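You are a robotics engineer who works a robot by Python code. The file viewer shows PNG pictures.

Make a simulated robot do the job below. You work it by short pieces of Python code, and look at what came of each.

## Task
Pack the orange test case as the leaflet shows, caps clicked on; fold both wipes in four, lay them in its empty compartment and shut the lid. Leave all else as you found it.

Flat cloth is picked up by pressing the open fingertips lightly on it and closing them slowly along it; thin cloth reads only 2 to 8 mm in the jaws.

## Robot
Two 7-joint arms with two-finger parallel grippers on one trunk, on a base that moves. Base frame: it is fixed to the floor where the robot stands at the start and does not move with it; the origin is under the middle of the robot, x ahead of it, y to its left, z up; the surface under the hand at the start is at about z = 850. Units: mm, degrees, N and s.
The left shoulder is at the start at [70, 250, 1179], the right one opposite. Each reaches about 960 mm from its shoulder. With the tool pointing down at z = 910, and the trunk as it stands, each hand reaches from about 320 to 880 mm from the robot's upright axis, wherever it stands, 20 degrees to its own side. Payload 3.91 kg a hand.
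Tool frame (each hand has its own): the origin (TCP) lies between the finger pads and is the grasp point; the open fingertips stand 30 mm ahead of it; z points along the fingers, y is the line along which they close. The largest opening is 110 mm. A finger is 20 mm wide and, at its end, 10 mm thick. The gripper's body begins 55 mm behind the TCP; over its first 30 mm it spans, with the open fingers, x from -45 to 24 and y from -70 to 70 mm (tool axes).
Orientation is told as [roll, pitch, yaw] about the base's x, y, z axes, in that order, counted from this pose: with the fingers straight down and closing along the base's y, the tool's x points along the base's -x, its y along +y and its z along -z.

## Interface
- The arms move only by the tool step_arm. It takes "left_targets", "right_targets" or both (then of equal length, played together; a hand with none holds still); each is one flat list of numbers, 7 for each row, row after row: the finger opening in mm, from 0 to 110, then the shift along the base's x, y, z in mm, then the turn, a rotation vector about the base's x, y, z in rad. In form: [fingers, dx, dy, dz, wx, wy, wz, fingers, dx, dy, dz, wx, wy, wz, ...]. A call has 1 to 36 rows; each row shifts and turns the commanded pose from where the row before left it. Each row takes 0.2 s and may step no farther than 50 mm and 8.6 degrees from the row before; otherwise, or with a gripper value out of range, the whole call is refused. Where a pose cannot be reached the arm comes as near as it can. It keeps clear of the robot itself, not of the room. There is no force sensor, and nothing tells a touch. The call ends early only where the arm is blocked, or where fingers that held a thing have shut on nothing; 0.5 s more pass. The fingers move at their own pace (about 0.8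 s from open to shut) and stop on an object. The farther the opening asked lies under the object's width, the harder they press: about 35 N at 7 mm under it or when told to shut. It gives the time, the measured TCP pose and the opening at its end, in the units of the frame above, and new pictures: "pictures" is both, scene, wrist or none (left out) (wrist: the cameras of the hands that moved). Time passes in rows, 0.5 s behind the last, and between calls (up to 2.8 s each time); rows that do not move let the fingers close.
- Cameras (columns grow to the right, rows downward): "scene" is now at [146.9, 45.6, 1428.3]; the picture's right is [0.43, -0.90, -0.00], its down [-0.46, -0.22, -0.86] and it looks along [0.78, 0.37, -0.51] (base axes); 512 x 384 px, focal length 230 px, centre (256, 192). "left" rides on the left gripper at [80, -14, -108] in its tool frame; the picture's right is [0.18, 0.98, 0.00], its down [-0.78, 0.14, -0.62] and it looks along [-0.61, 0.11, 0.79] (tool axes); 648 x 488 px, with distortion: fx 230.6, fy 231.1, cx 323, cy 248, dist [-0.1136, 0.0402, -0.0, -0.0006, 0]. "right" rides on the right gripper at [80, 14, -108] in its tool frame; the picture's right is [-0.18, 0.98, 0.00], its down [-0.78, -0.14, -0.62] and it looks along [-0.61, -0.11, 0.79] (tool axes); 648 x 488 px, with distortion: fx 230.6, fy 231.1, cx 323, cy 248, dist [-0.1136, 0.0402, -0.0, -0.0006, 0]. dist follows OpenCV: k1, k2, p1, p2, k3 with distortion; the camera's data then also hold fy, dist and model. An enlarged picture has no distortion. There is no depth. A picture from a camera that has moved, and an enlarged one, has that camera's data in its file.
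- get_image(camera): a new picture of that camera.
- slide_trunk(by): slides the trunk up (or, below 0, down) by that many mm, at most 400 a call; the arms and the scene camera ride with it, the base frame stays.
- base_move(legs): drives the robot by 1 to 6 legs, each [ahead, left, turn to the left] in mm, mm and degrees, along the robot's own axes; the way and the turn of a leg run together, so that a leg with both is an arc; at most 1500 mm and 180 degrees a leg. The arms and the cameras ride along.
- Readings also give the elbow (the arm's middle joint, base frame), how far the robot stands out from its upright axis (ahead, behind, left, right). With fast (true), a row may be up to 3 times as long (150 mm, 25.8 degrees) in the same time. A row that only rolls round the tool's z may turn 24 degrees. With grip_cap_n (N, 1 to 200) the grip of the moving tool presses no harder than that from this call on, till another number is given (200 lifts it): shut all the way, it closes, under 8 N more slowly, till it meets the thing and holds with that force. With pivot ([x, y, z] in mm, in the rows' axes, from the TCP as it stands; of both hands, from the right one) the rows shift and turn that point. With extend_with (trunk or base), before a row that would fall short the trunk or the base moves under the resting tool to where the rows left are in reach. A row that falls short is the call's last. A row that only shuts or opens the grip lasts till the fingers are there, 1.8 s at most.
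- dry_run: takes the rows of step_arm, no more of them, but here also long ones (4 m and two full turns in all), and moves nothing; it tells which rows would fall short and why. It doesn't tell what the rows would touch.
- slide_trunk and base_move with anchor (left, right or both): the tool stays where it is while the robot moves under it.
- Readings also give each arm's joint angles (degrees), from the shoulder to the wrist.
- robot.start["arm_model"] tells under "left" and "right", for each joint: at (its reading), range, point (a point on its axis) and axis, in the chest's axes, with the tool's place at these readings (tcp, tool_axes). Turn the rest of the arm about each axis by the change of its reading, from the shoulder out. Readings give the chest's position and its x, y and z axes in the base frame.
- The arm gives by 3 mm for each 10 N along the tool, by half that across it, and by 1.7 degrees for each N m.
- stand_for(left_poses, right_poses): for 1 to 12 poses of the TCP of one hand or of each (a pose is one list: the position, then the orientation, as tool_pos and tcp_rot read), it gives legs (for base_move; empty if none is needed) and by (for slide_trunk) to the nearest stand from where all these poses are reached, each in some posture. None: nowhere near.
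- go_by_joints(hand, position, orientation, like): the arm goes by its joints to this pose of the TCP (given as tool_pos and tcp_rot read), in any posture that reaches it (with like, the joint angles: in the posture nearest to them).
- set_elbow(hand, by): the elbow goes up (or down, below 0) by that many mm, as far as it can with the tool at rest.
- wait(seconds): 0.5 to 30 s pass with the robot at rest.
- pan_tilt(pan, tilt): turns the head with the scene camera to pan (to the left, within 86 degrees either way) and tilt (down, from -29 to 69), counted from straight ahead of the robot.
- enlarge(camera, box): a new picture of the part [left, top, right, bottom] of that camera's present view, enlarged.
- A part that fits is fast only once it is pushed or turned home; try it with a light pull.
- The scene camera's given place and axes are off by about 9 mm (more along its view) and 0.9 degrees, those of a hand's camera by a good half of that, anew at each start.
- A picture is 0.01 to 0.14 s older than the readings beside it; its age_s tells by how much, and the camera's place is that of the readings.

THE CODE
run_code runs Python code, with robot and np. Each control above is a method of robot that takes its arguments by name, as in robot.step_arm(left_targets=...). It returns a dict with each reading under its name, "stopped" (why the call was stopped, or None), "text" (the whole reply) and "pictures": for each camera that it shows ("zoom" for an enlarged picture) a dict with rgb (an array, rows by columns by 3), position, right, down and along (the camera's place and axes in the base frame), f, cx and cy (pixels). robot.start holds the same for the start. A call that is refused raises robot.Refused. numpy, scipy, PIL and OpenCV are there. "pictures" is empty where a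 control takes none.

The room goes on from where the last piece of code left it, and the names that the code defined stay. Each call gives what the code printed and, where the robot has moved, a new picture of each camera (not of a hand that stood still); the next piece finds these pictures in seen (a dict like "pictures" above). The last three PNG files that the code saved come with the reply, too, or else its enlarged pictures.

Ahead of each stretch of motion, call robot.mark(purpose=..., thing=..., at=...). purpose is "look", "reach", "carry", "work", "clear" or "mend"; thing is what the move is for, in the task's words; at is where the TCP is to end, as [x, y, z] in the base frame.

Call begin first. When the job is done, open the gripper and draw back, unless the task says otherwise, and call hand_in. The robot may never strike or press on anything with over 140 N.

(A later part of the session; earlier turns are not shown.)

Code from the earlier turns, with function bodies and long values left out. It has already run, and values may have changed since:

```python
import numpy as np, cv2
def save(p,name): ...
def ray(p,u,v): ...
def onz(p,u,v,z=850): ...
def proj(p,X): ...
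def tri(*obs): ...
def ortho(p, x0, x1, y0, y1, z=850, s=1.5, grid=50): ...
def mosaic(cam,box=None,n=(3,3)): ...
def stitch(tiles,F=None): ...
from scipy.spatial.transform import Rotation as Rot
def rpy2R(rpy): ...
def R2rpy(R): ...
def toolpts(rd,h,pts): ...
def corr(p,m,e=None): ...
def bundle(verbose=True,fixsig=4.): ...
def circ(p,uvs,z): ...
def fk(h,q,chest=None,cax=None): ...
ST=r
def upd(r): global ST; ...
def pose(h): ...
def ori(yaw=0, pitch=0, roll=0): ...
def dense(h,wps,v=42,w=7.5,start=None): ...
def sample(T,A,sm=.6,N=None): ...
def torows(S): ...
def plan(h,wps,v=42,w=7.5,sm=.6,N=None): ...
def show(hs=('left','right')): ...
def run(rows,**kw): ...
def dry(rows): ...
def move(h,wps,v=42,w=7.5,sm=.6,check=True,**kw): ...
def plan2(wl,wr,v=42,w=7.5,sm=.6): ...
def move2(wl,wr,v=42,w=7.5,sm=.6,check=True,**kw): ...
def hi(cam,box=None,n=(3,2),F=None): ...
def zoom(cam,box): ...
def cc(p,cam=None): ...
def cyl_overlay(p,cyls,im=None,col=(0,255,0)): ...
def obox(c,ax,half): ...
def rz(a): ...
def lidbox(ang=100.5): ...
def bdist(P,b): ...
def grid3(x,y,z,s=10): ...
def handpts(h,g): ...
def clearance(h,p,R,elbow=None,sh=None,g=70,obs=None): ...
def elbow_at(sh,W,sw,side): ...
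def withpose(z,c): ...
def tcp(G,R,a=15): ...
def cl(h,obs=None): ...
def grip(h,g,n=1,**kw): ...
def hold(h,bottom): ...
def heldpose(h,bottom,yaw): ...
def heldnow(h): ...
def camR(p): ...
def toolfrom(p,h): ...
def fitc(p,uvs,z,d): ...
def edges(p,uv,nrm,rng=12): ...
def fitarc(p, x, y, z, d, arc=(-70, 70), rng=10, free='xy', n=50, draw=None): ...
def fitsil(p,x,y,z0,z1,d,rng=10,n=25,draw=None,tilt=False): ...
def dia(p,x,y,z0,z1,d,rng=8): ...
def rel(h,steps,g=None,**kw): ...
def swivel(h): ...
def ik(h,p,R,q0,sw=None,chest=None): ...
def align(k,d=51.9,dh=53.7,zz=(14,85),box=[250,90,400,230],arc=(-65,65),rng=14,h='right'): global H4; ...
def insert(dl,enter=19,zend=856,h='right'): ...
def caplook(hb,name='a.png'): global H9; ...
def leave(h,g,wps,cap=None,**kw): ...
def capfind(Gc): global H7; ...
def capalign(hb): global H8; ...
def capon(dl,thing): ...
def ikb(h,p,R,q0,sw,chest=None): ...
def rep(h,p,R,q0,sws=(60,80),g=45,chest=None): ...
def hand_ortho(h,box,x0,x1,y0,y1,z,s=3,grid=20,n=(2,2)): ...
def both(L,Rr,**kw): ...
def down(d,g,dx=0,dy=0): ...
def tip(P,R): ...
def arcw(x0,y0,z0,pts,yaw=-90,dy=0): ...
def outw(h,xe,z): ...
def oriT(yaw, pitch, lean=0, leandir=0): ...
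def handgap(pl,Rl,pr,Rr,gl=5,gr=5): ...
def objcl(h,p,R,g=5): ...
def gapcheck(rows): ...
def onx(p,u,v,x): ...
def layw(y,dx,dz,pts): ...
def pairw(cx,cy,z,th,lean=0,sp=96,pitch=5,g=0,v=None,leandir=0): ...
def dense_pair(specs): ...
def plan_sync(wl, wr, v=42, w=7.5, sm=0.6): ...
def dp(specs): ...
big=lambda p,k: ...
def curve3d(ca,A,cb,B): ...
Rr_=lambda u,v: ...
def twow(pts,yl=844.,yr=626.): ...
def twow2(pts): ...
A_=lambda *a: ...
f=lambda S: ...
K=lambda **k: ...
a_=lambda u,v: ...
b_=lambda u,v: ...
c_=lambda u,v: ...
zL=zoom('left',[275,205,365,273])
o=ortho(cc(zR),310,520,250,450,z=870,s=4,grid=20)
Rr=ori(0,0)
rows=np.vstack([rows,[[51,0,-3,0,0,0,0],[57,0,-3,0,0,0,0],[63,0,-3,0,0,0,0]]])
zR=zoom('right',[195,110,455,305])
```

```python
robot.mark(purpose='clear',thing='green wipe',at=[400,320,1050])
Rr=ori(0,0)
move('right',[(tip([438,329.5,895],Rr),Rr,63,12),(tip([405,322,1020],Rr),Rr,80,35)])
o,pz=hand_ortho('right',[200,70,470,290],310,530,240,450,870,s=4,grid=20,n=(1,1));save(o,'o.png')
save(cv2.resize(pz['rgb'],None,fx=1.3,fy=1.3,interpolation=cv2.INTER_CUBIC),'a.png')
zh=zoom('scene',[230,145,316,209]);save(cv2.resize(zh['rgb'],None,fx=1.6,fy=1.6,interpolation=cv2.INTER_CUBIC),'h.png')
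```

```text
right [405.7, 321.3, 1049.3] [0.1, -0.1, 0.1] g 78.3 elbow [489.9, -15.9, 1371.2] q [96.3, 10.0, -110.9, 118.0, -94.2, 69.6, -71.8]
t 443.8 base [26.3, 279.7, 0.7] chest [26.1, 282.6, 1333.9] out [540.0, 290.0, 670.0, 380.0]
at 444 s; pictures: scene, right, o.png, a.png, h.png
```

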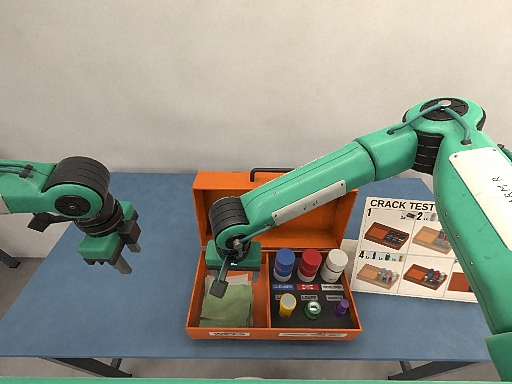

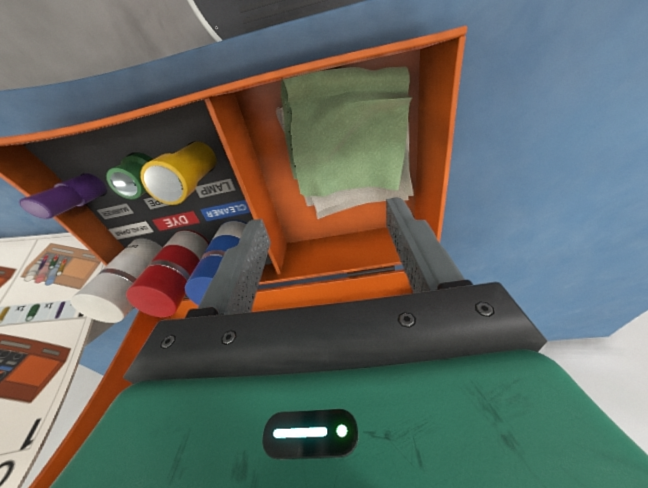

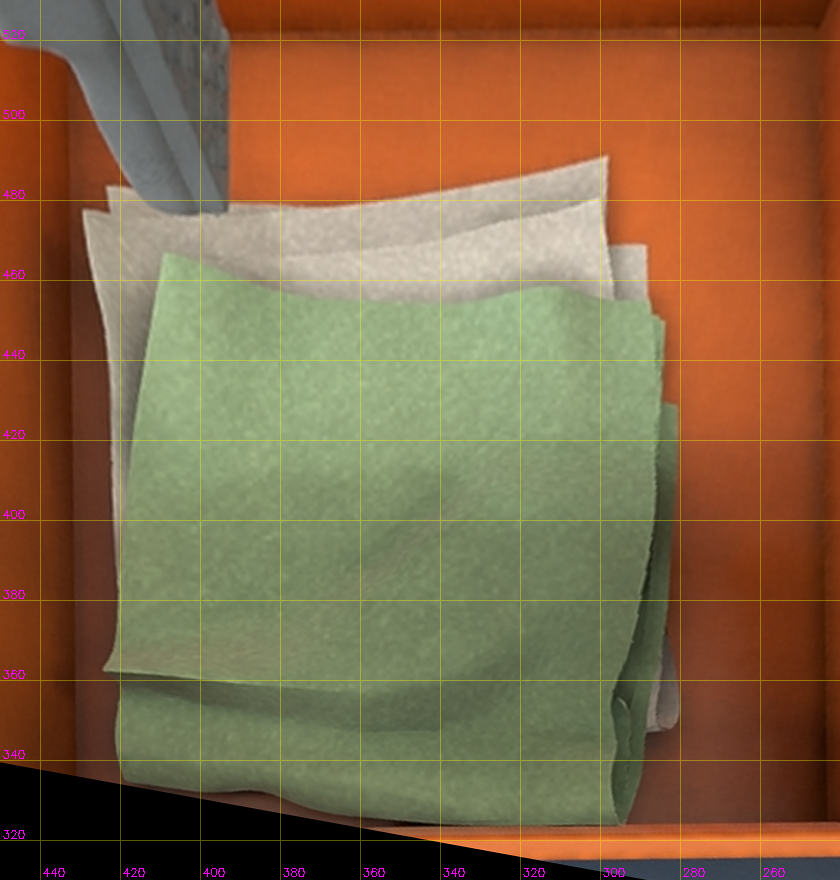

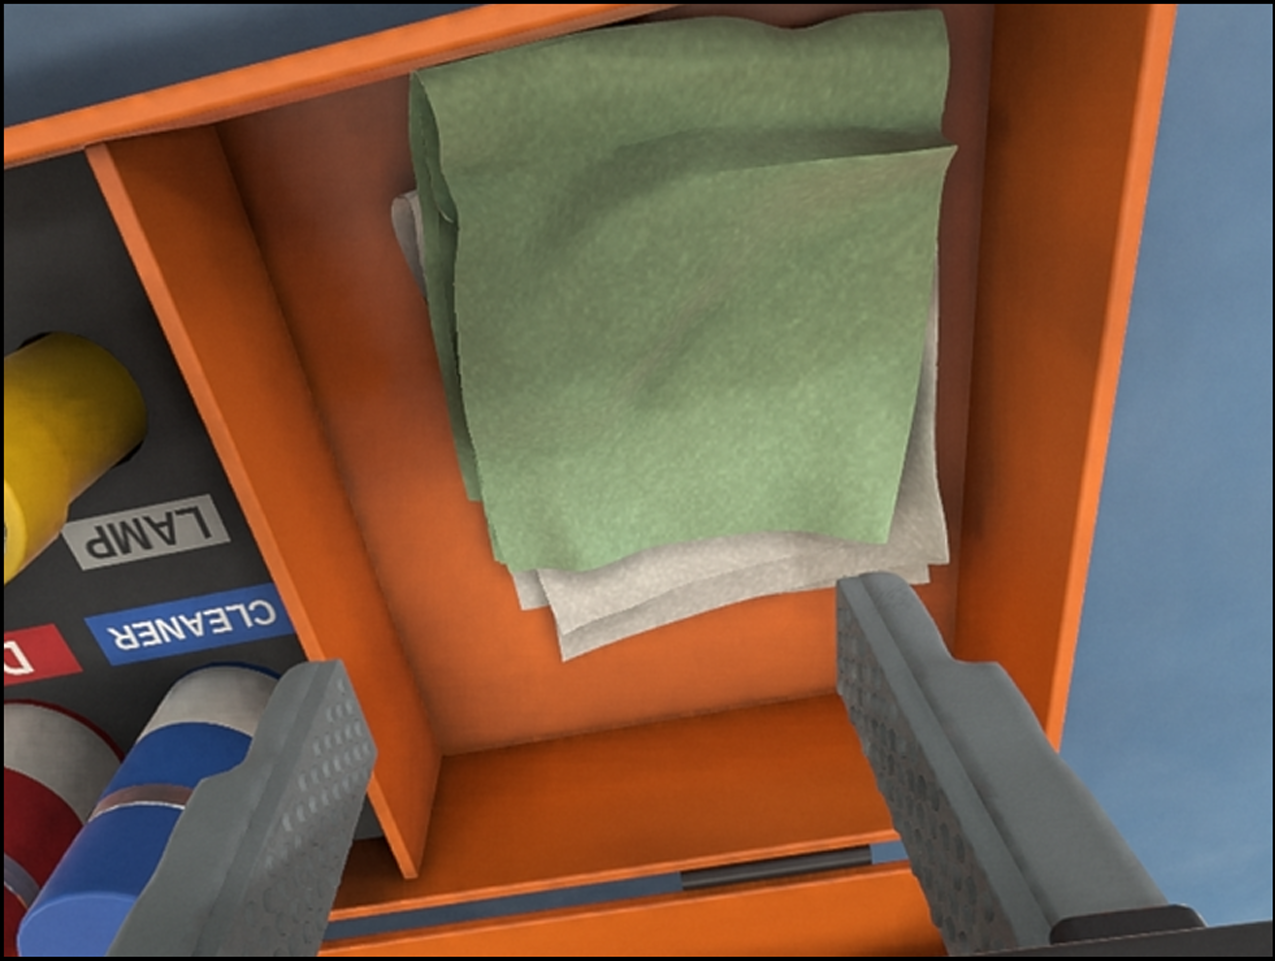

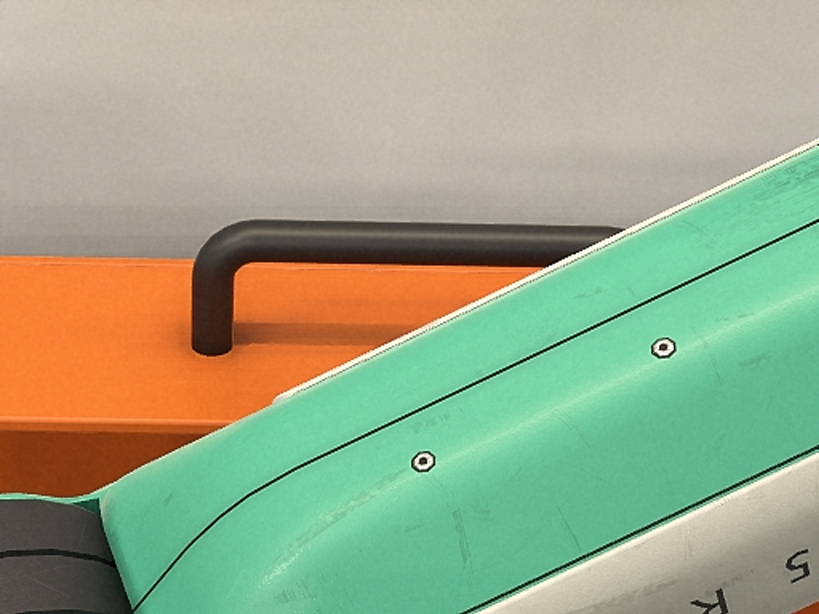

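```python
def lidpath(H,B,angs,tau0,tau1,depth=14,y=230):
    # H hinge (x,z), B bar centre (x,z) when open; the bar lies 'depth' mm ahead of the TCP
    r=np.array(B,float)-H;out=[];tot=100.5
    for a in angs:
        c,s=np.cos(np.radians(a)),np.sin(np.radians(a));b=H+np.array([c*r[0]-s*r[1],s*r[0]+c*r[1]])
        R=oriT(-90,0,tau0+(tau1-tau0)*a/tot);out.append((np.array([b[0],y,b[1]])-depth*R[:,2],R))
    return out
def absrows(h,poses,g):
    p,R=pose(h);o=[]
    for p2,R2 in poses:
        o.append([g,*(p2-p),*Rot.from_matrix(R2@R.T).as_rotvec()]);p,R=p2,R2
    return np.array(o)
H=np.array([533.,937.]);B=np.array([618.,1176.])
for tau1 in (15,30,45):
    P=[(A_(520,400,1270),ori(-90,0)),(A_(620,230,1250),ori(-90,0))]+lidpath(H,B,np.linspace(0,100.5,11),-5,tau1)
    Pr=[(A_(340,-90,1130),ori(0,0))]*len(P)
    t=robot.dry_run(left_targets=absrows('left',P,20).ravel().tolist(),right_targets=absrows('right',Pr,80).ravel().tolist())['text']
    print(tau1,P[-1][0].round(0),t)
```

```text
15 [279. 230. 991.] right hand would fall short: row 1, 2, 3, 4, 5, 6, 7, 8, 9, 10, 11, 12, 13 (row 1: joint 4 at its end (1 is at the shoulder); short by 165.0 mm and 0.0 degrees; the last pose is in reach with the trunk moved by 50.0 mm; with extend_with the robot looks for a place from which the rows are in reach)
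30 [276. 230. 989.] left hand would fall short: row 12, 13 (row 12: the arm would meet the robot's body; short by 14.0 mm and 1.0 degrees; the last pose is in reach with the trunk moved by 100.0 mm; with extend_with the robot looks for a place from which the rows are in reach)
right hand would fall short: row 1, 2, 3, 4, 5, 6, 7, 8, 9, 10, 11, 12, 13 (row 1: joint 4 at its end (1 is at the shoulder); short by 165.0 mm and 0.0 degrees; the last pose is in reach with the trunk moved by 50.0 mm; with extend_with the robot looks for a place from which the rows are in reach)
45 [273. 230. 987.] left hand would fall short: row 11, 12, 13 (row 11: the arm would meet the robot's body; short by 20.0 mm and 2.0 degrees; the last pose is in reach with the trunk moved by 50.0 mm; with extend_with the robot looks for a place from which the rows are in reach)
right hand would fall short: row 1, 2, 3, 4, 5, 6, 7, 8, 9, 10, 11, 12, 13 (row 1: joint 4 at its end (1 is at the shoulder); short by 165.0 mm and 0.0 degrees; the last pose is in reach with the trunk moved by 50.0 mm; with extend_with the robot looks for a place from which the rows are in reach)
at 444 s; pictures: scene
```

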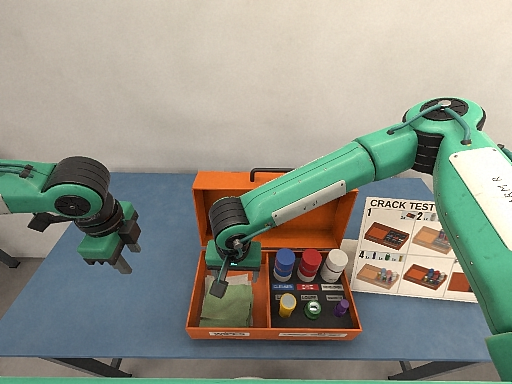

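```python
ch=np.array(ST['chest position'])+[-170,0,0]
P=[(A_(620,230,1250),ori(-90,0))]+lidpath(H,B,[0,30,60,100.5],-5,45)
for p,R in P: rep('left',p,R,ST['left_joint angles'],sws=(60,80),g=20,chest=ch)
rep('right',A_(300,-100,1050),ori(0,0),ST['right_joint angles'],sws=(60,80),g=80,chest=ch)
print(robot.start['arm_model']['left']['range'])
print(swivel('left'),swivel('right'))
```

```text
left [620, 230, 1250] ((118, 'handle'), 'body') sw60 [103, -14, -114, 20, 120, -92, -57] cl 208 | sw80 [99, -13, -96, 20, 101, -96, -55] cl 206
left [619, 230, 1190] ((58, 'handle'), 'body') sw60 [95, -20, -120, 6, 125, -96, -64] cl 146 | sw80 [94, -20, -102, 6, 106, -96, -63] cl 146
left [485, 230, 1200] ((109, 'handle'), 'body') sw60 [112, 5, -113, 81, 106, -70, -19] cl 216 | sw80 [100, 9, -96, 81, 91, -84, -17] cl 216
left [363, 230, 1143] ((190, 'lidtop'), 'body') sw60 [112, 7, -113, 111, 78, -68, 16] cl 294 | sw80 [96, 11, -99, 111, 68, -84, 12] cl 269
left [273, 230, 987] ((124, 'lampo'), 'body') sw60 [94, -8, -130, 119, 40, -86, 54] cl 215 | sw80 [81, 0, -119, 119, 30, -97, 39] cl 214
right [300, -100, 1050] ((176, 'cans'), 'body') sw60 [124, 67, -146, 122, -92, 63, -131] cl 267 X | sw80 [95, 75, -111, 122, -97, 75, -132] cl 267
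[[-66.0, 170.0], [-23.0, 147.0], [-147.0, 147.0], [2.0, 144.0], [-164.0, 164.0], [-115.0, 115.0], [-172.0, 172.0]]
76.5 73.4
at 444 s; pictures: none, as the robot has not moved
```

```python
ch=np.array(ST['chest position'])+[-90,0,0]
P=[(A_(620,230,1250),ori(-90,0))]+lidpath(H,B,[0,100.5],0,35)
for p,R in P: rep('left',p,R,ST['left_joint angles'],sws=(60,80),g=20,chest=ch)
rep('right',A_(390,-100,1060),ori(-20,0),ST['right_joint angles'],sws=(60,80),g=80,chest=ch)
robot.mark(purpose='reach',thing='lid handle',at=[620,230,1240])
r=upd(robot.base_move(legs=[[-90,0,0]]));show()
wl=[(A_(430,440,1230),ori(-90,0),44),(A_(560,300,1262),ori(-90,0),44),(A_(619,231,1245),ori(-90,0),44,28)]
wr=[(A_(345,190,1085),ori(-5,0),80),(A_(375,20,1085),ori(-14,0),80),(A_(390,-100,1065),ori(-20,0),80)]
rows=plan2(wl,wr,v=40);print(len(rows['left']),gapcheck(rows));print(dry(rows))
for w_ in wr:print(objcl('right',w_[0],w_[1],80))
for w_ in wl:print(objcl('left',w_[0],w_[1],44))
```

```text
left [620, 230, 1250] ((118, 'handle'), 'body') sw60 [111, 0, -112, 58, 120, -83, -37] cl 208 | sw80 [102, 1, -94, 58, 103, -92, -34] cl 207
left [618, 230, 1190] ((58, 'handle'), 'body') sw60 [107, 0, -114, 60, 118, -78, -36] cl 148 | sw80 [98, 2, -97, 60, 100, -88, -32] cl 148
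left [274, 230, 988] ((115, 'lampo'), 'body') sw60 [97, -13, -128, 125, 50, -83, 60] cl 212 | sw80 [82, -4, -120, 125, 42, -96, 48] cl 149
right [390, -100, 1060] ((135, 'cans'), 'body') sw60 [125, 66, -146, 121, -89, 63, -112] cl 201 X | sw80 [97, 74, -112, 121, -96, 76, -113] cl 201
left [307.9, 539.7, 1129.5] [-0.4, -0.1, -90.2] g 39.6 elbow [183.1, 877.1, 1408.0] q [114.2, 62.0, -119.7, 139.1, 91.5, -76.5, -16.7]
right [314.6, 320.8, 1048.6] [0.1, -0.1, 0.1] g 78.3 elbow [397.0, -17.2, 1369.9] q [96.3, 9.9, -110.9, 117.8, -94.2, 69.6, -72.0]
t 445.5 base [-72.0, 277.6, 0.4] chest [-66.0, 282.0, 1333.9] out [540.0, 290.0, 670.0, 380.0]
15 [115. 125. 138. 153. 169. 183. 194. 205. 216. 228. 242. 256. 271. 282.
 287.]
every row is in reach
{'fing': (84, 'lampo'), 'body': (161, 'cans'), 'cam': (214, 'lampo'), 'wrist': (197, 'cans')}
{'fing': (79, 'cans'), 'body': (144, 'cans'), 'cam': (215, 'cans'), 'wrist': (171, 'lidtop')}
{'fing': (99, 'cans'), 'body': (139, 'cans'), 'cam': (200, 'cans'), 'wrist': (173, 'leaflet')}
{'fing': (124, 'lidtop'), 'body': (154, 'lidtop'), 'cam': (223, 'lidtop'), 'wrist': (211, 'lidtop')}
{'fing': (52, 'handle'), 'body': (130, 'handle'), 'cam': (182, 'handle'), 'wrist': (170, 'handle')}
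{'fing': (32, 'handle'), 'body': (113, 'handle'), 'cam': (150, 'handle'), 'wrist': (145, 'handle')}
at 446 s; pictures: scene, right, left
```

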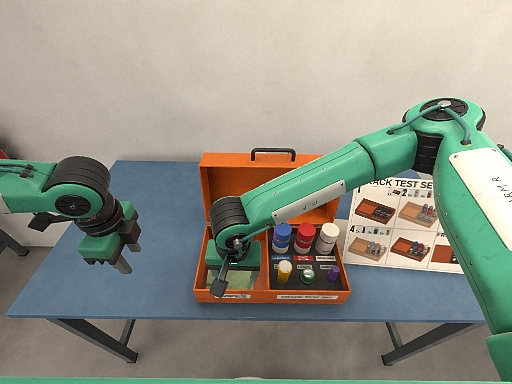

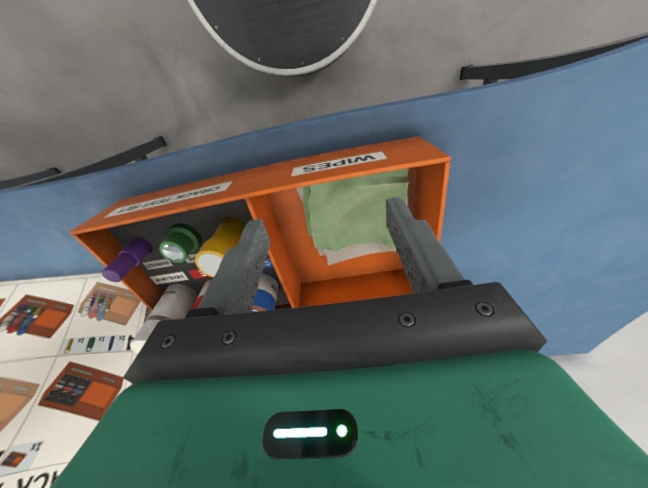

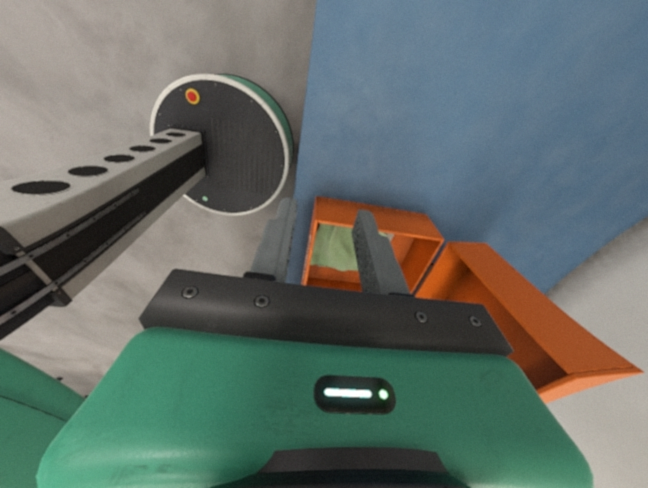

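```python
zh0=zoom('scene',[230,130,316,194])
run(rows)
zc=hi('scene',[185,205,365,315],(2,1),1500);save(zc,'c.png')
zl=hi('scene',[340,170,475,280],(2,2),1800);save(zl,'l.png')
zL=zoom('left',[200,90,460,286]);save(cv2.resize(zL['rgb'],None,fx=1.5,fy=1.5,interpolation=cv2.INTER_CUBIC),'h.png')
```

```text
left [618.2, 230.5, 1245.5] [0.0, 0.1, -90.2] g 42.6 elbow [380.8, 520.8, 1449.9] q [107.5, 1.0, -105.1, 58.5, 112.4, -86.9, -36.1]
right [389.5, -100.1, 1065.6] [-0.1, 0.2, -20.1] g 78.3 elbow [132.0, -347.0, 1364.0] q [107.7, 73.4, -123.2, 121.5, -94.4, 73.7, -112.1]
t 449.7 base [-71.8, 277.6, 0.4] chest [-65.5, 277.8, 1334.3] out [750.0, 290.0, 320.0, 710.0]
at 450 s; pictures: scene, right, left, c.png, l.png, h.png
```

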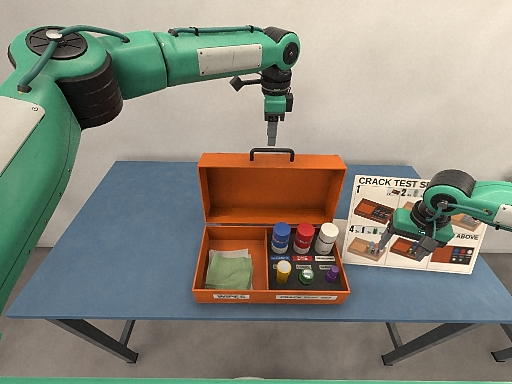

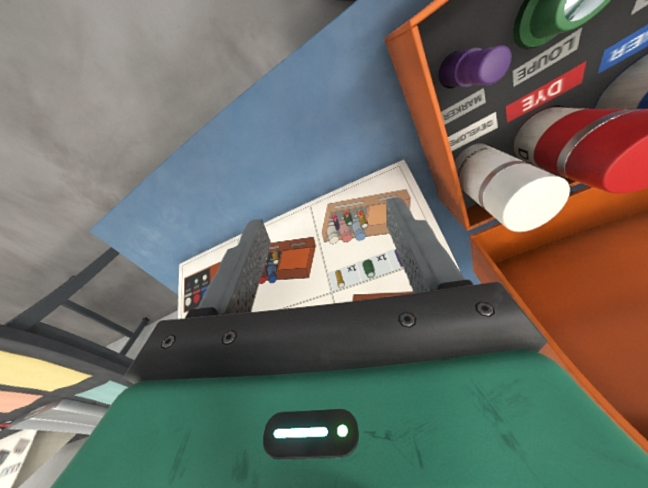

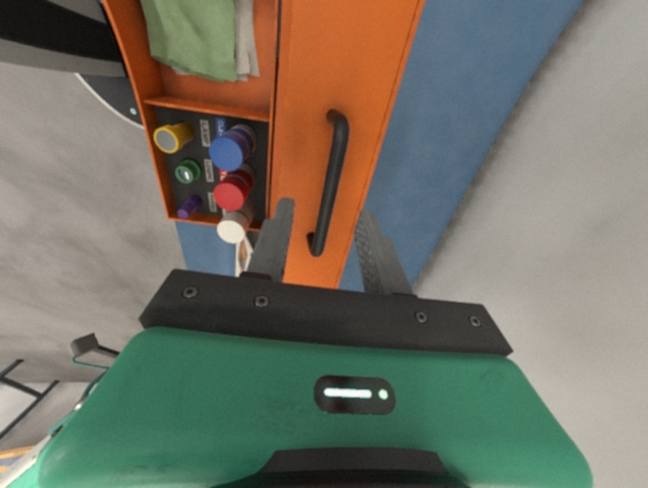

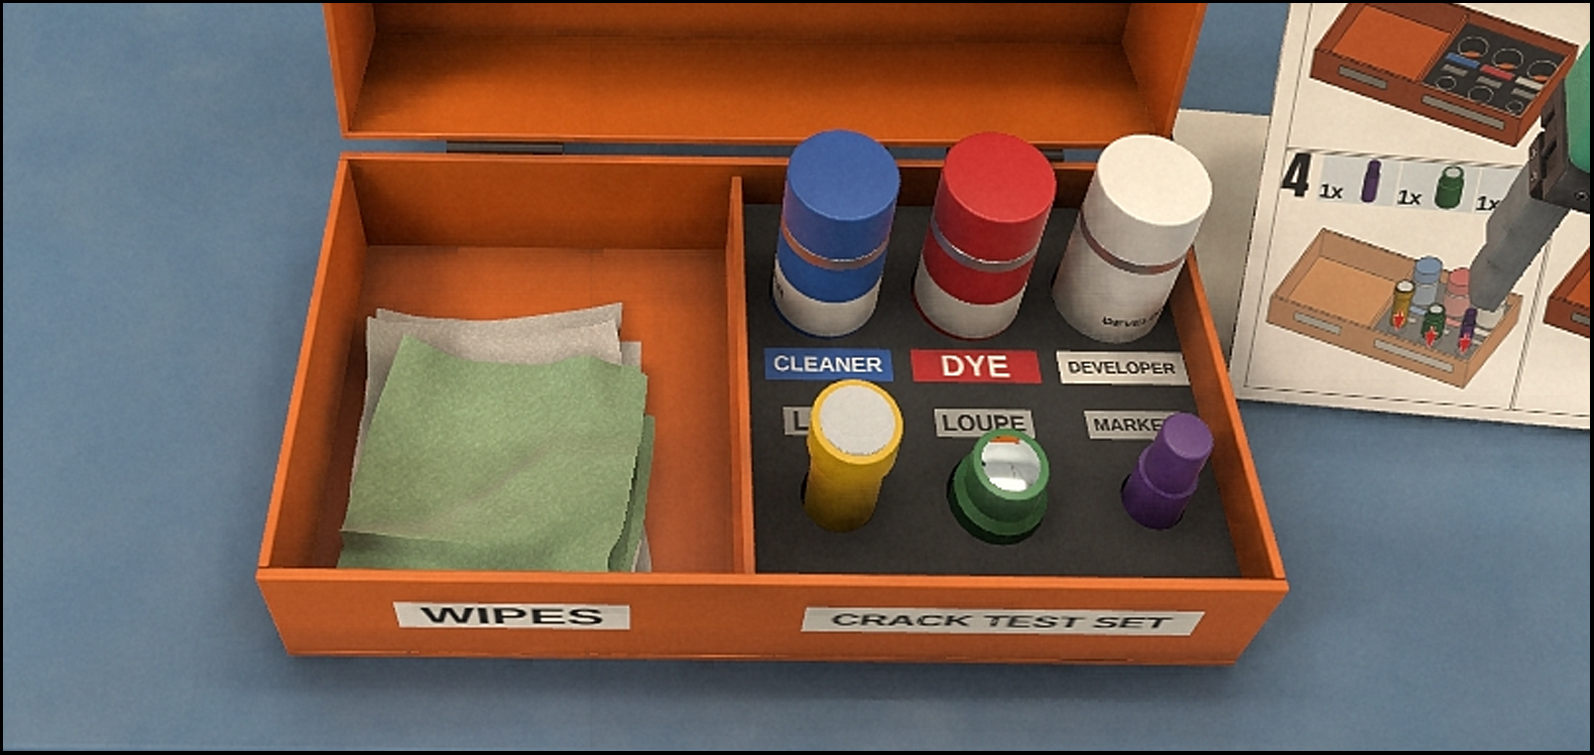

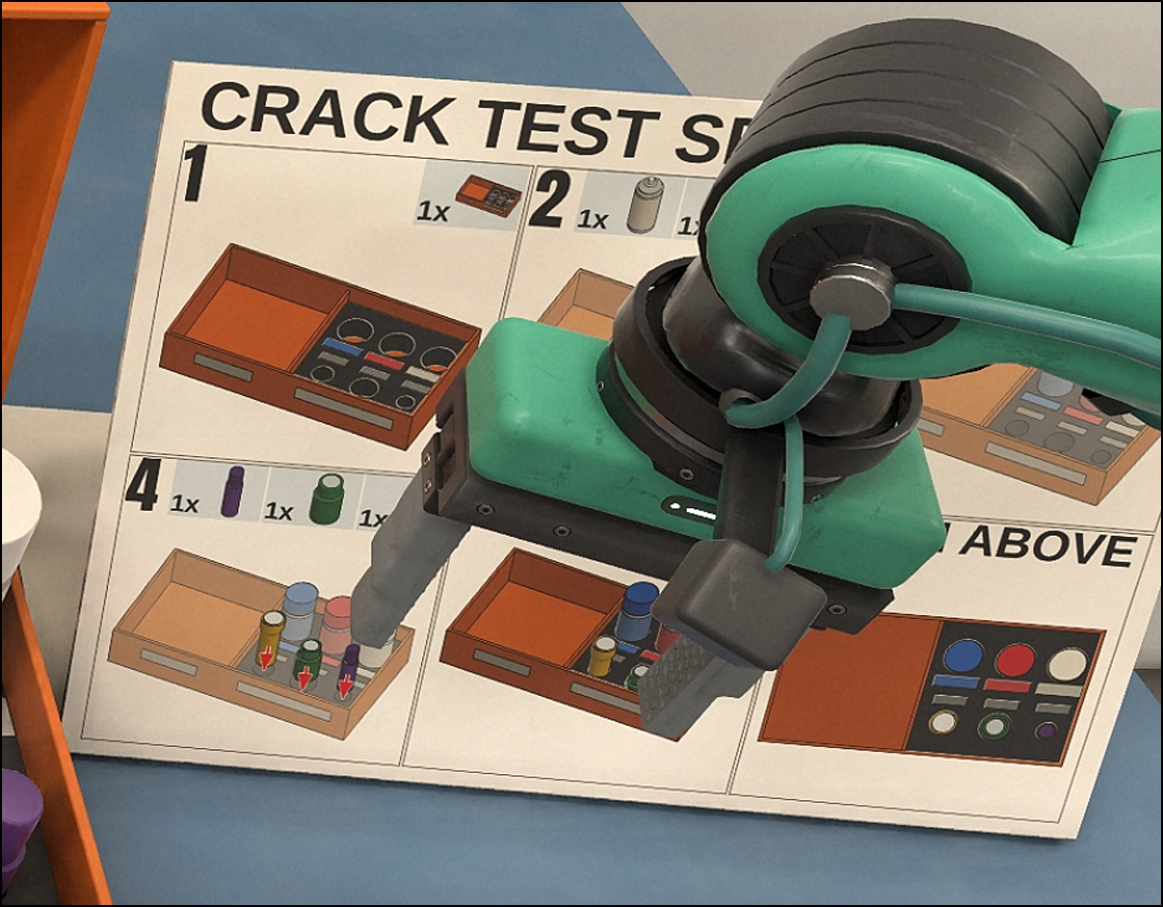

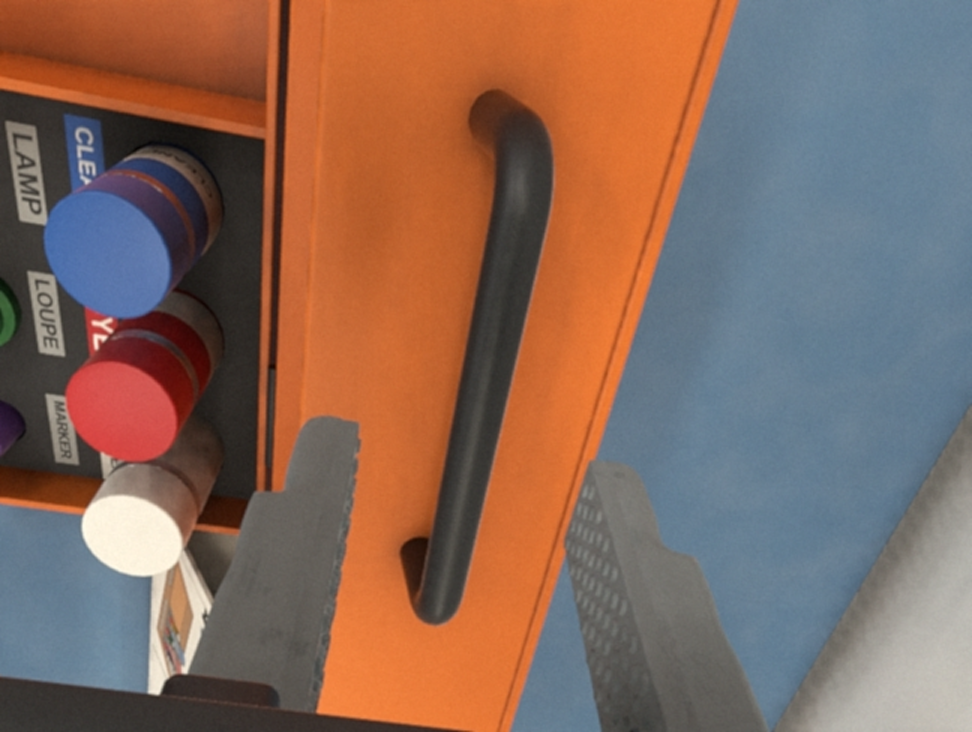

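```python
zh=zoom('scene',[230,118,316,182]);save(cv2.resize(zh['rgb'],None,fx=2,fy=2,interpolation=cv2.INTER_CUBIC),'a.png')
cL=cc(zL);cs=cc(zh)
for z in (1170,1176,1182):print(z,[onz(cL,u/1.5,v/1.5,z).round(1).tolist() for u,v in[(522,200),(497,320),(470,450),(445,580)]])
print(zc.keys())
zc_=cc(zc);print('hinge',[onz(zc_,u,v,938).round(1).tolist() for u,v in[(447,148),(563,149),(1063,156)]],'rim',[onz(zc_,u,v,935).round(1).tolist() for u,v in[(257,570),(1287,580),(341,154)]])
```

```text
1170 [[621.9, 272.8, 1170.0], [622.0, 247.6, 1170.0], [622.2, 214.5, 1170.0], [622.9, 173.2, 1170.0]]
1176 [[621.2, 274.0, 1176.0], [621.3, 249.6, 1176.0], [621.5, 217.6, 1176.0], [622.2, 177.7, 1176.0]]
1182 [[620.5, 275.1, 1182.0], [620.6, 251.6, 1182.0], [620.7, 220.6, 1182.0], [621.4, 182.1, 1182.0]]
dict_keys(['position', 'right', 'down', 'along', 'rgb', 'f', 'cx', 'cy', 'cam'])
hinge [[537.4, 388.5, 938.0], [538.5, 329.0, 938.0], [541.5, 70.8, 938.0]] rim [[321.1, 440.7, 935.0], [326.7, 13.5, 935.0], [534.3, 442.9, 935.0]]
at 450 s; pictures: a.png
```

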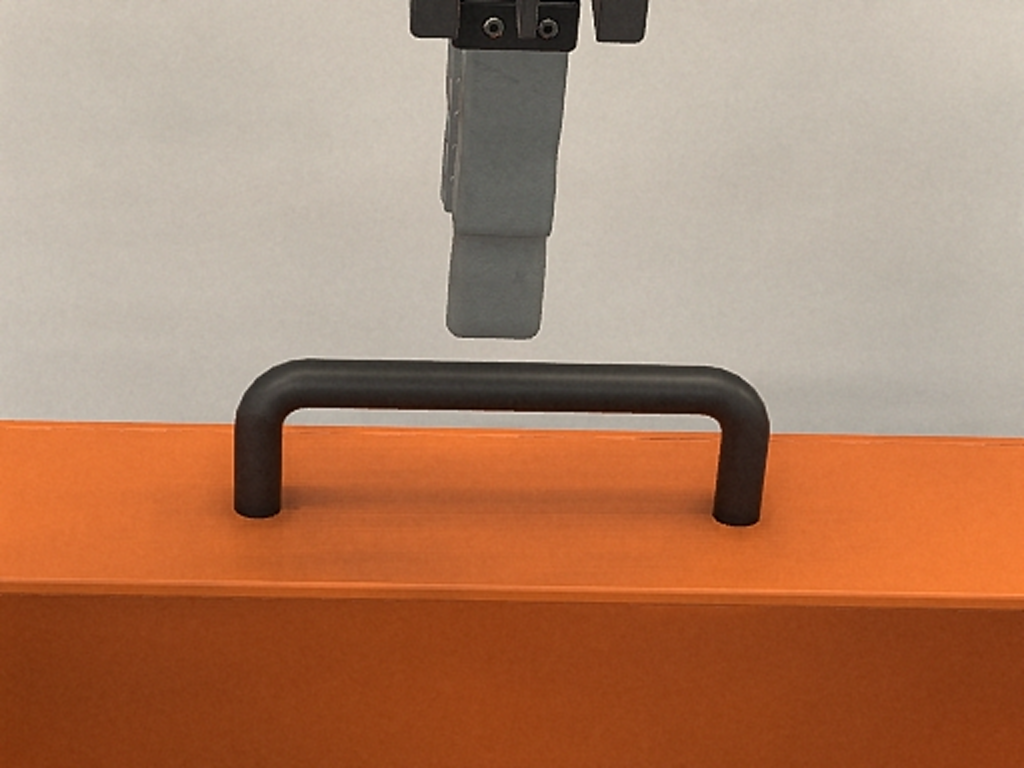

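```python
S=lambda u,v:(cs,u/2,v/2);Lc=lambda u,v:(cL,u/1.5,v/1.5)
print('post L',tri(S(257,507),Lc(498,117)),'post R',tri(S(737,515),Lc(417,556)))
print('bar mid',[onx(*S(500,386),x).round(1) for x in(621,627)])
print('finger tip near (left frame x)',onx(*S(494,336),618.2-21.3-8+6).round(1))
```

```text
post L (array([ 615.1,  287.2, 1150.2]), [3.0, 3.0]) post R (array([ 614.7,  170.1, 1152.5]), [2.0, 2.0])
bar mid [array([ 621. ,  232. , 1182.9]), array([ 627. ,  231.5, 1178.9])]
finger tip near (left frame x) [ 594.9  236.4 1214. ]
at 450 s; pictures: none, as the robot has not moved
```

```python
H=np.array([533.,937.]);B=np.array([621.3,1180.])
P=lidpath(H,B,np.linspace(0,101,11),0,30,depth=13,y=228)
print(robot.dry_run(left_targets=absrows('left',P,20).ravel().tolist())['text'])
robot.mark(purpose='reach',thing='lid handle',at=P[0][0].round().tolist())
rows=plan('left',[(P[0][0]+[0,0,14],ori(-89.3,0),34,20),(P[0][0],ori(-89.3,0),30,9)],sm=.45)
run({'left':np.vstack([rows,[[0,0,0,0,0,0,0]]])},grip_cap_n=20)
save(zoom('left',[220,110,440,275]),'h.png')
```

```text
every row is in reach
left [621.9, 227.3, 1192.8] [0.0, 0.1, -89.4] g 11.7 elbow [387.2, 518.9, 1424.0] q [103.9, 0.6, -107.3, 59.0, 110.6, -82.8, -34.8]
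t 452.1 base [-71.7, 277.6, 0.4] chest [-65.1, 277.3, 1333.3] out [750.0, 290.0, 320.0, 710.0]
at 452 s; pictures: scene, left, h.png
```

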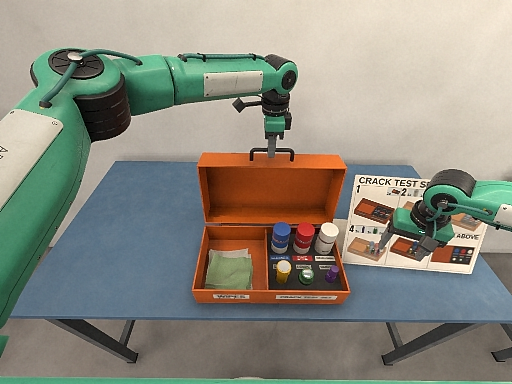

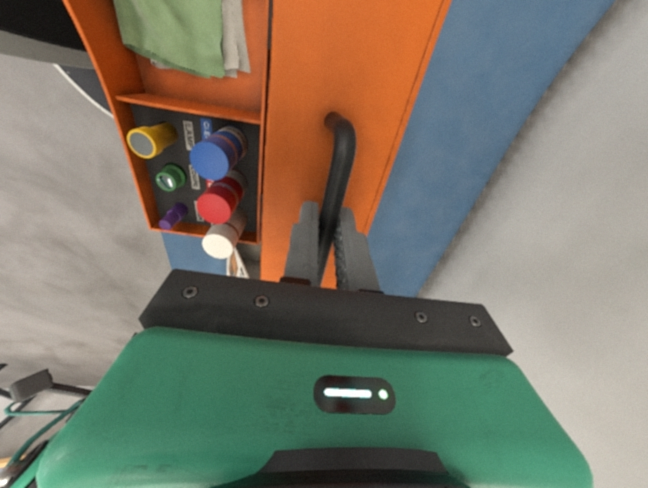

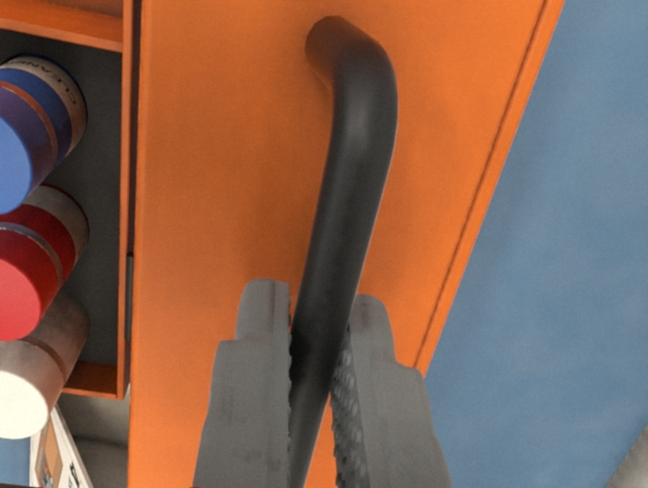

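```python
p0,_=pose('left');B=np.array([p0[0],p0[2]-13])
def lidw(angs,v):
    w=[]
    for (p,R),a in zip(lidpath(H,B,angs,0,30,depth=13,y=p0[1]),angs):
        p=p.copy();p[1]-=0.013*(p0[0]-p[0]);w.append((p,rz(.6)@R if False else Rot.from_euler('z',.6,degrees=True).as_matrix()@R,0,v(a)))
    return w
w=lidw(np.arange(4,93,4),lambda a:min(26,10+a*1.2,8+(100-a)*.6))
rows={'left':plan('left',w,sm=.4)};t=dry(rows);print(len(rows['left']),t)
robot.mark(purpose='work',thing='shut the lid',at=[272,223,992])
if 'every row' in t:
    run(rows)
    zc=hi('scene',[175,190,375,330],(1,1),1300);save(zc,'c.png');save(zoom('left',[130,60,560,384]),'h.png')
```

```text
20 every row is in reach
left [280.8, 227.2, 1029.2] [27.3, 0.3, -88.9] g 11.7 elbow [375.1, 444.0, 1434.2] q [106.3, -10.5, -123.7, 126.3, 61.7, -72.7, 55.0]
t 456.6 base [-71.8, 277.6, 0.4] chest [-65.7, 278.7, 1334.1] out [540.0, 290.0, 320.0, 710.0]
at 457 s; pictures: scene, left, c.png, h.png
```

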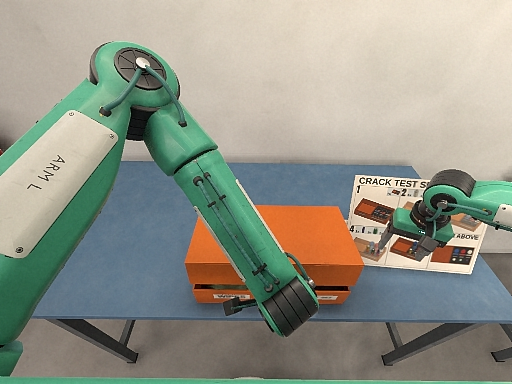

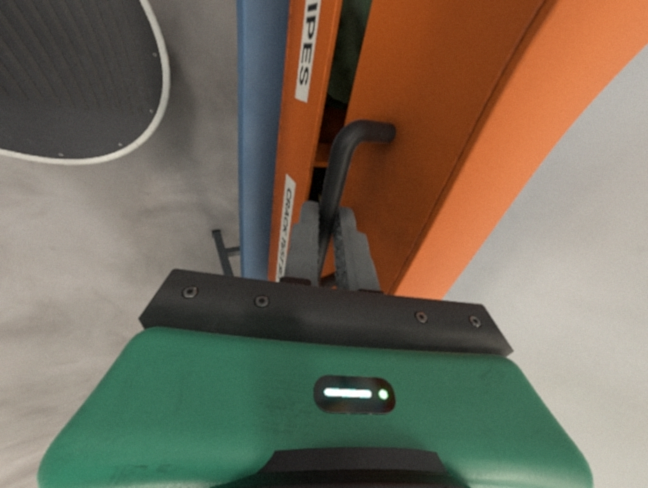

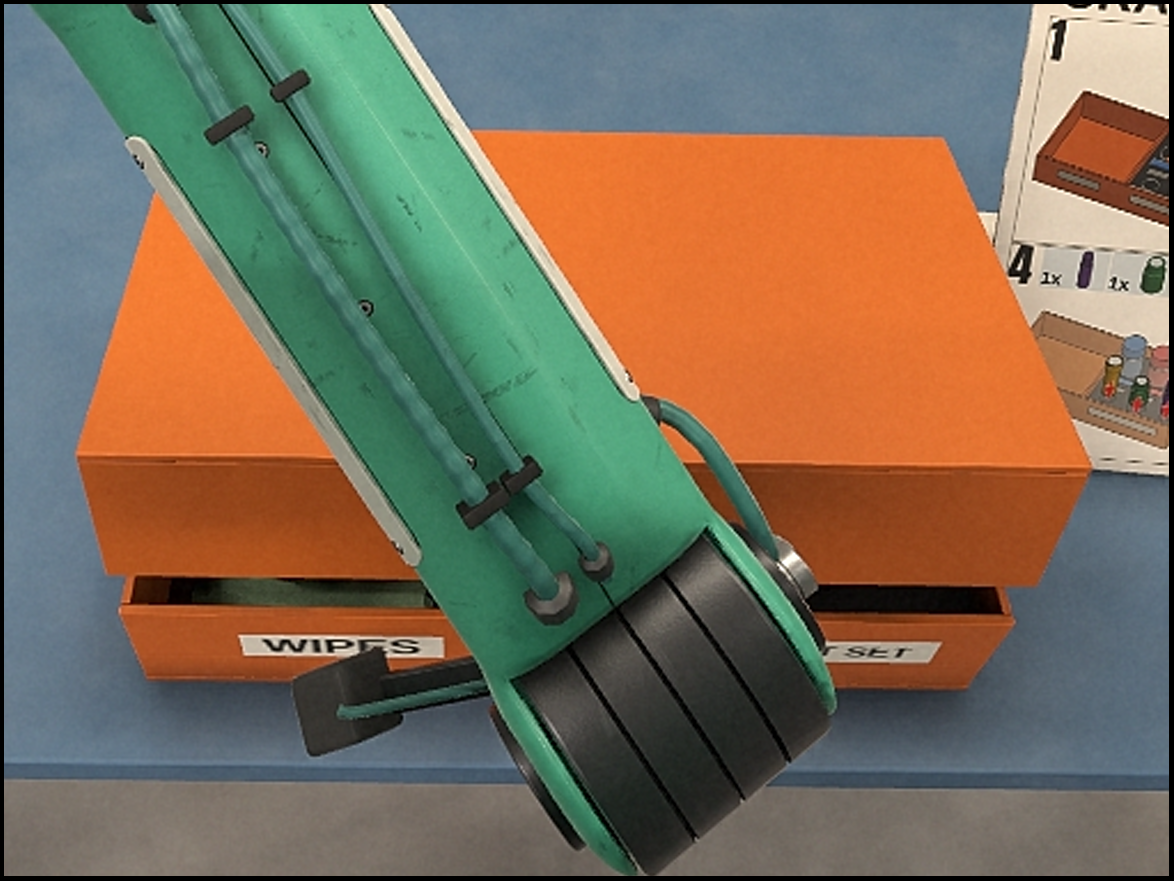

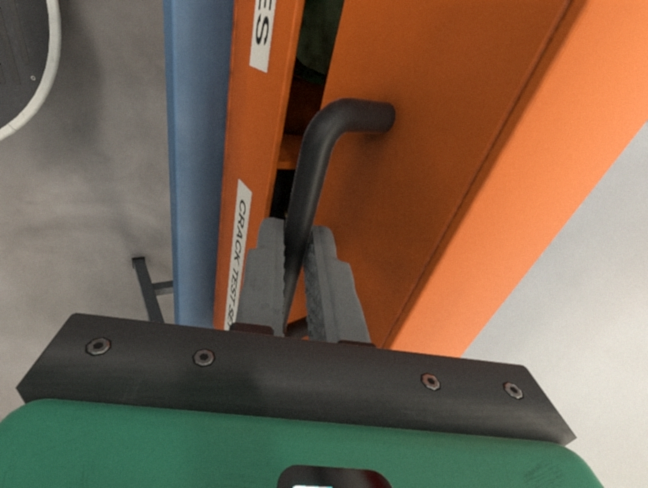

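```python
w=lidw(np.array([95,98,100,101.2]),lambda a:10 if a<99 else 5)
pc,_=pose('left');dy=pc[1]-lidw(np.array([92.]),lambda a:1)[0][0][1]
w=[(p+[0,dy,0],R,g,v) for p,R,g,v in w];print(w[-1][0].round(1))
move('left',w,sm=.4)
zc=hi('scene',[175,190,375,330],(1,1),1300);save(zc,'c.png');save(zoom('left',[180,40,460,250]),'h.png')
```

```text
[271.  227.1 988.3]
left [270.9, 226.3, 991.2] [30.3, -0.3, -89.5] g 11.7 elbow [391.1, 459.0, 1344.1] q [92.8, -8.4, -124.0, 124.8, 50.7, -84.2, 53.9]
t 458.2 base [-71.7, 277.6, 0.4] chest [-66.3, 279.0, 1335.8] out [550.0, 290.0, 320.0, 710.0]
at 458 s; pictures: scene, left, c.png, h.png
```

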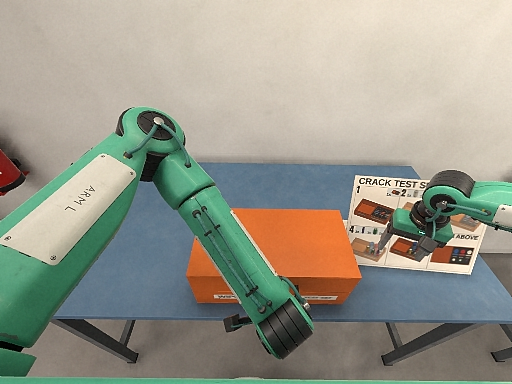

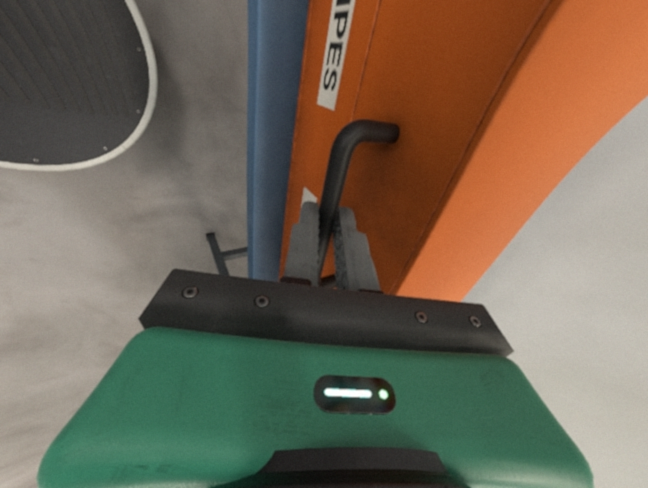

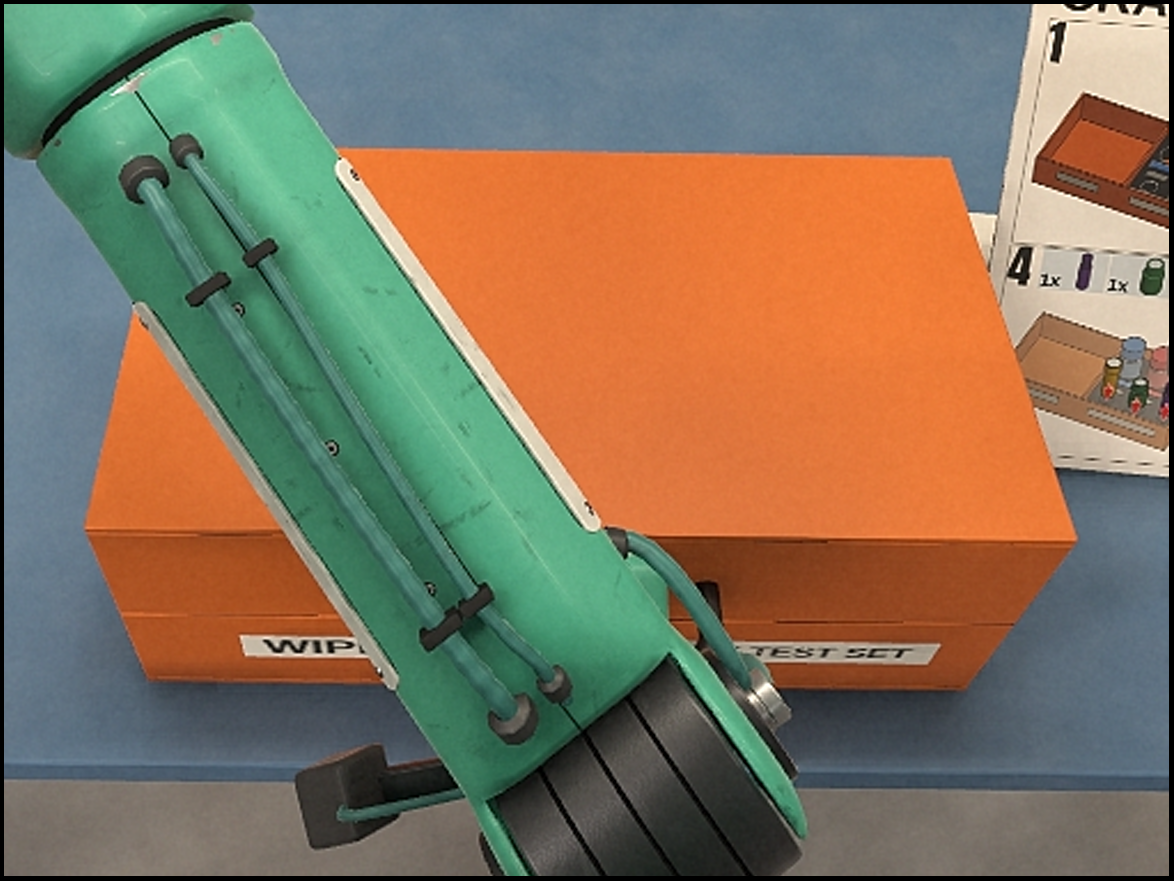

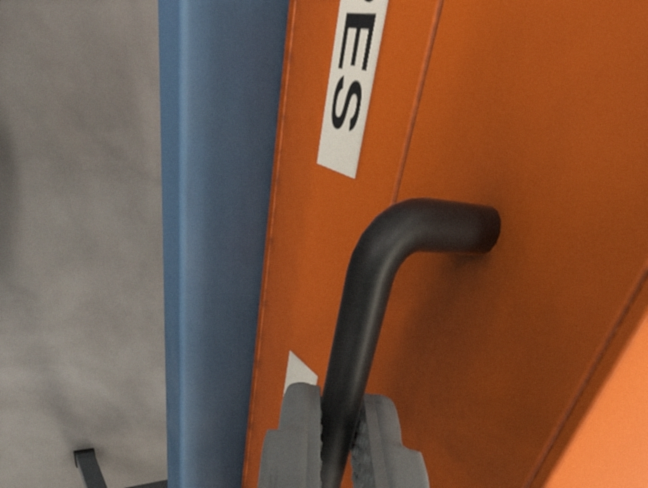

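```python
p,R=pose('left')
robot.mark(purpose='clear',thing='lid handle',at=[340,520,1150])
leave('left',22,[(p-42*R[:,2],R,22,16),(A_(262,300,1095),oriT(-90,0,15),50),(A_(340,520,1150),ori(-90,0),80)],cap=200,v=35)
zc=hi('scene',[175,190,375,330],(2,1),1500);save(zc,'c.png')
ps=hi('scene',[0,60,512,384],(2,2),520);save(ps,'s.png')
zc_=cc(zc)
```

```text
left [339.3, 517.3, 1148.0] [0.2, -0.2, -90.1] g 78.9 elbow [210.0, 858.0, 1422.1] q [114.3, 57.0, -116.7, 134.2, 95.1, -76.4, -17.0]
t 462.0 base [-71.8, 277.6, 0.4] chest [-66.9, 279.2, 1334.2] out [510.0, 290.0, 650.0, 710.0]
at 462 s; pictures: scene, left, c.png, s.png
```

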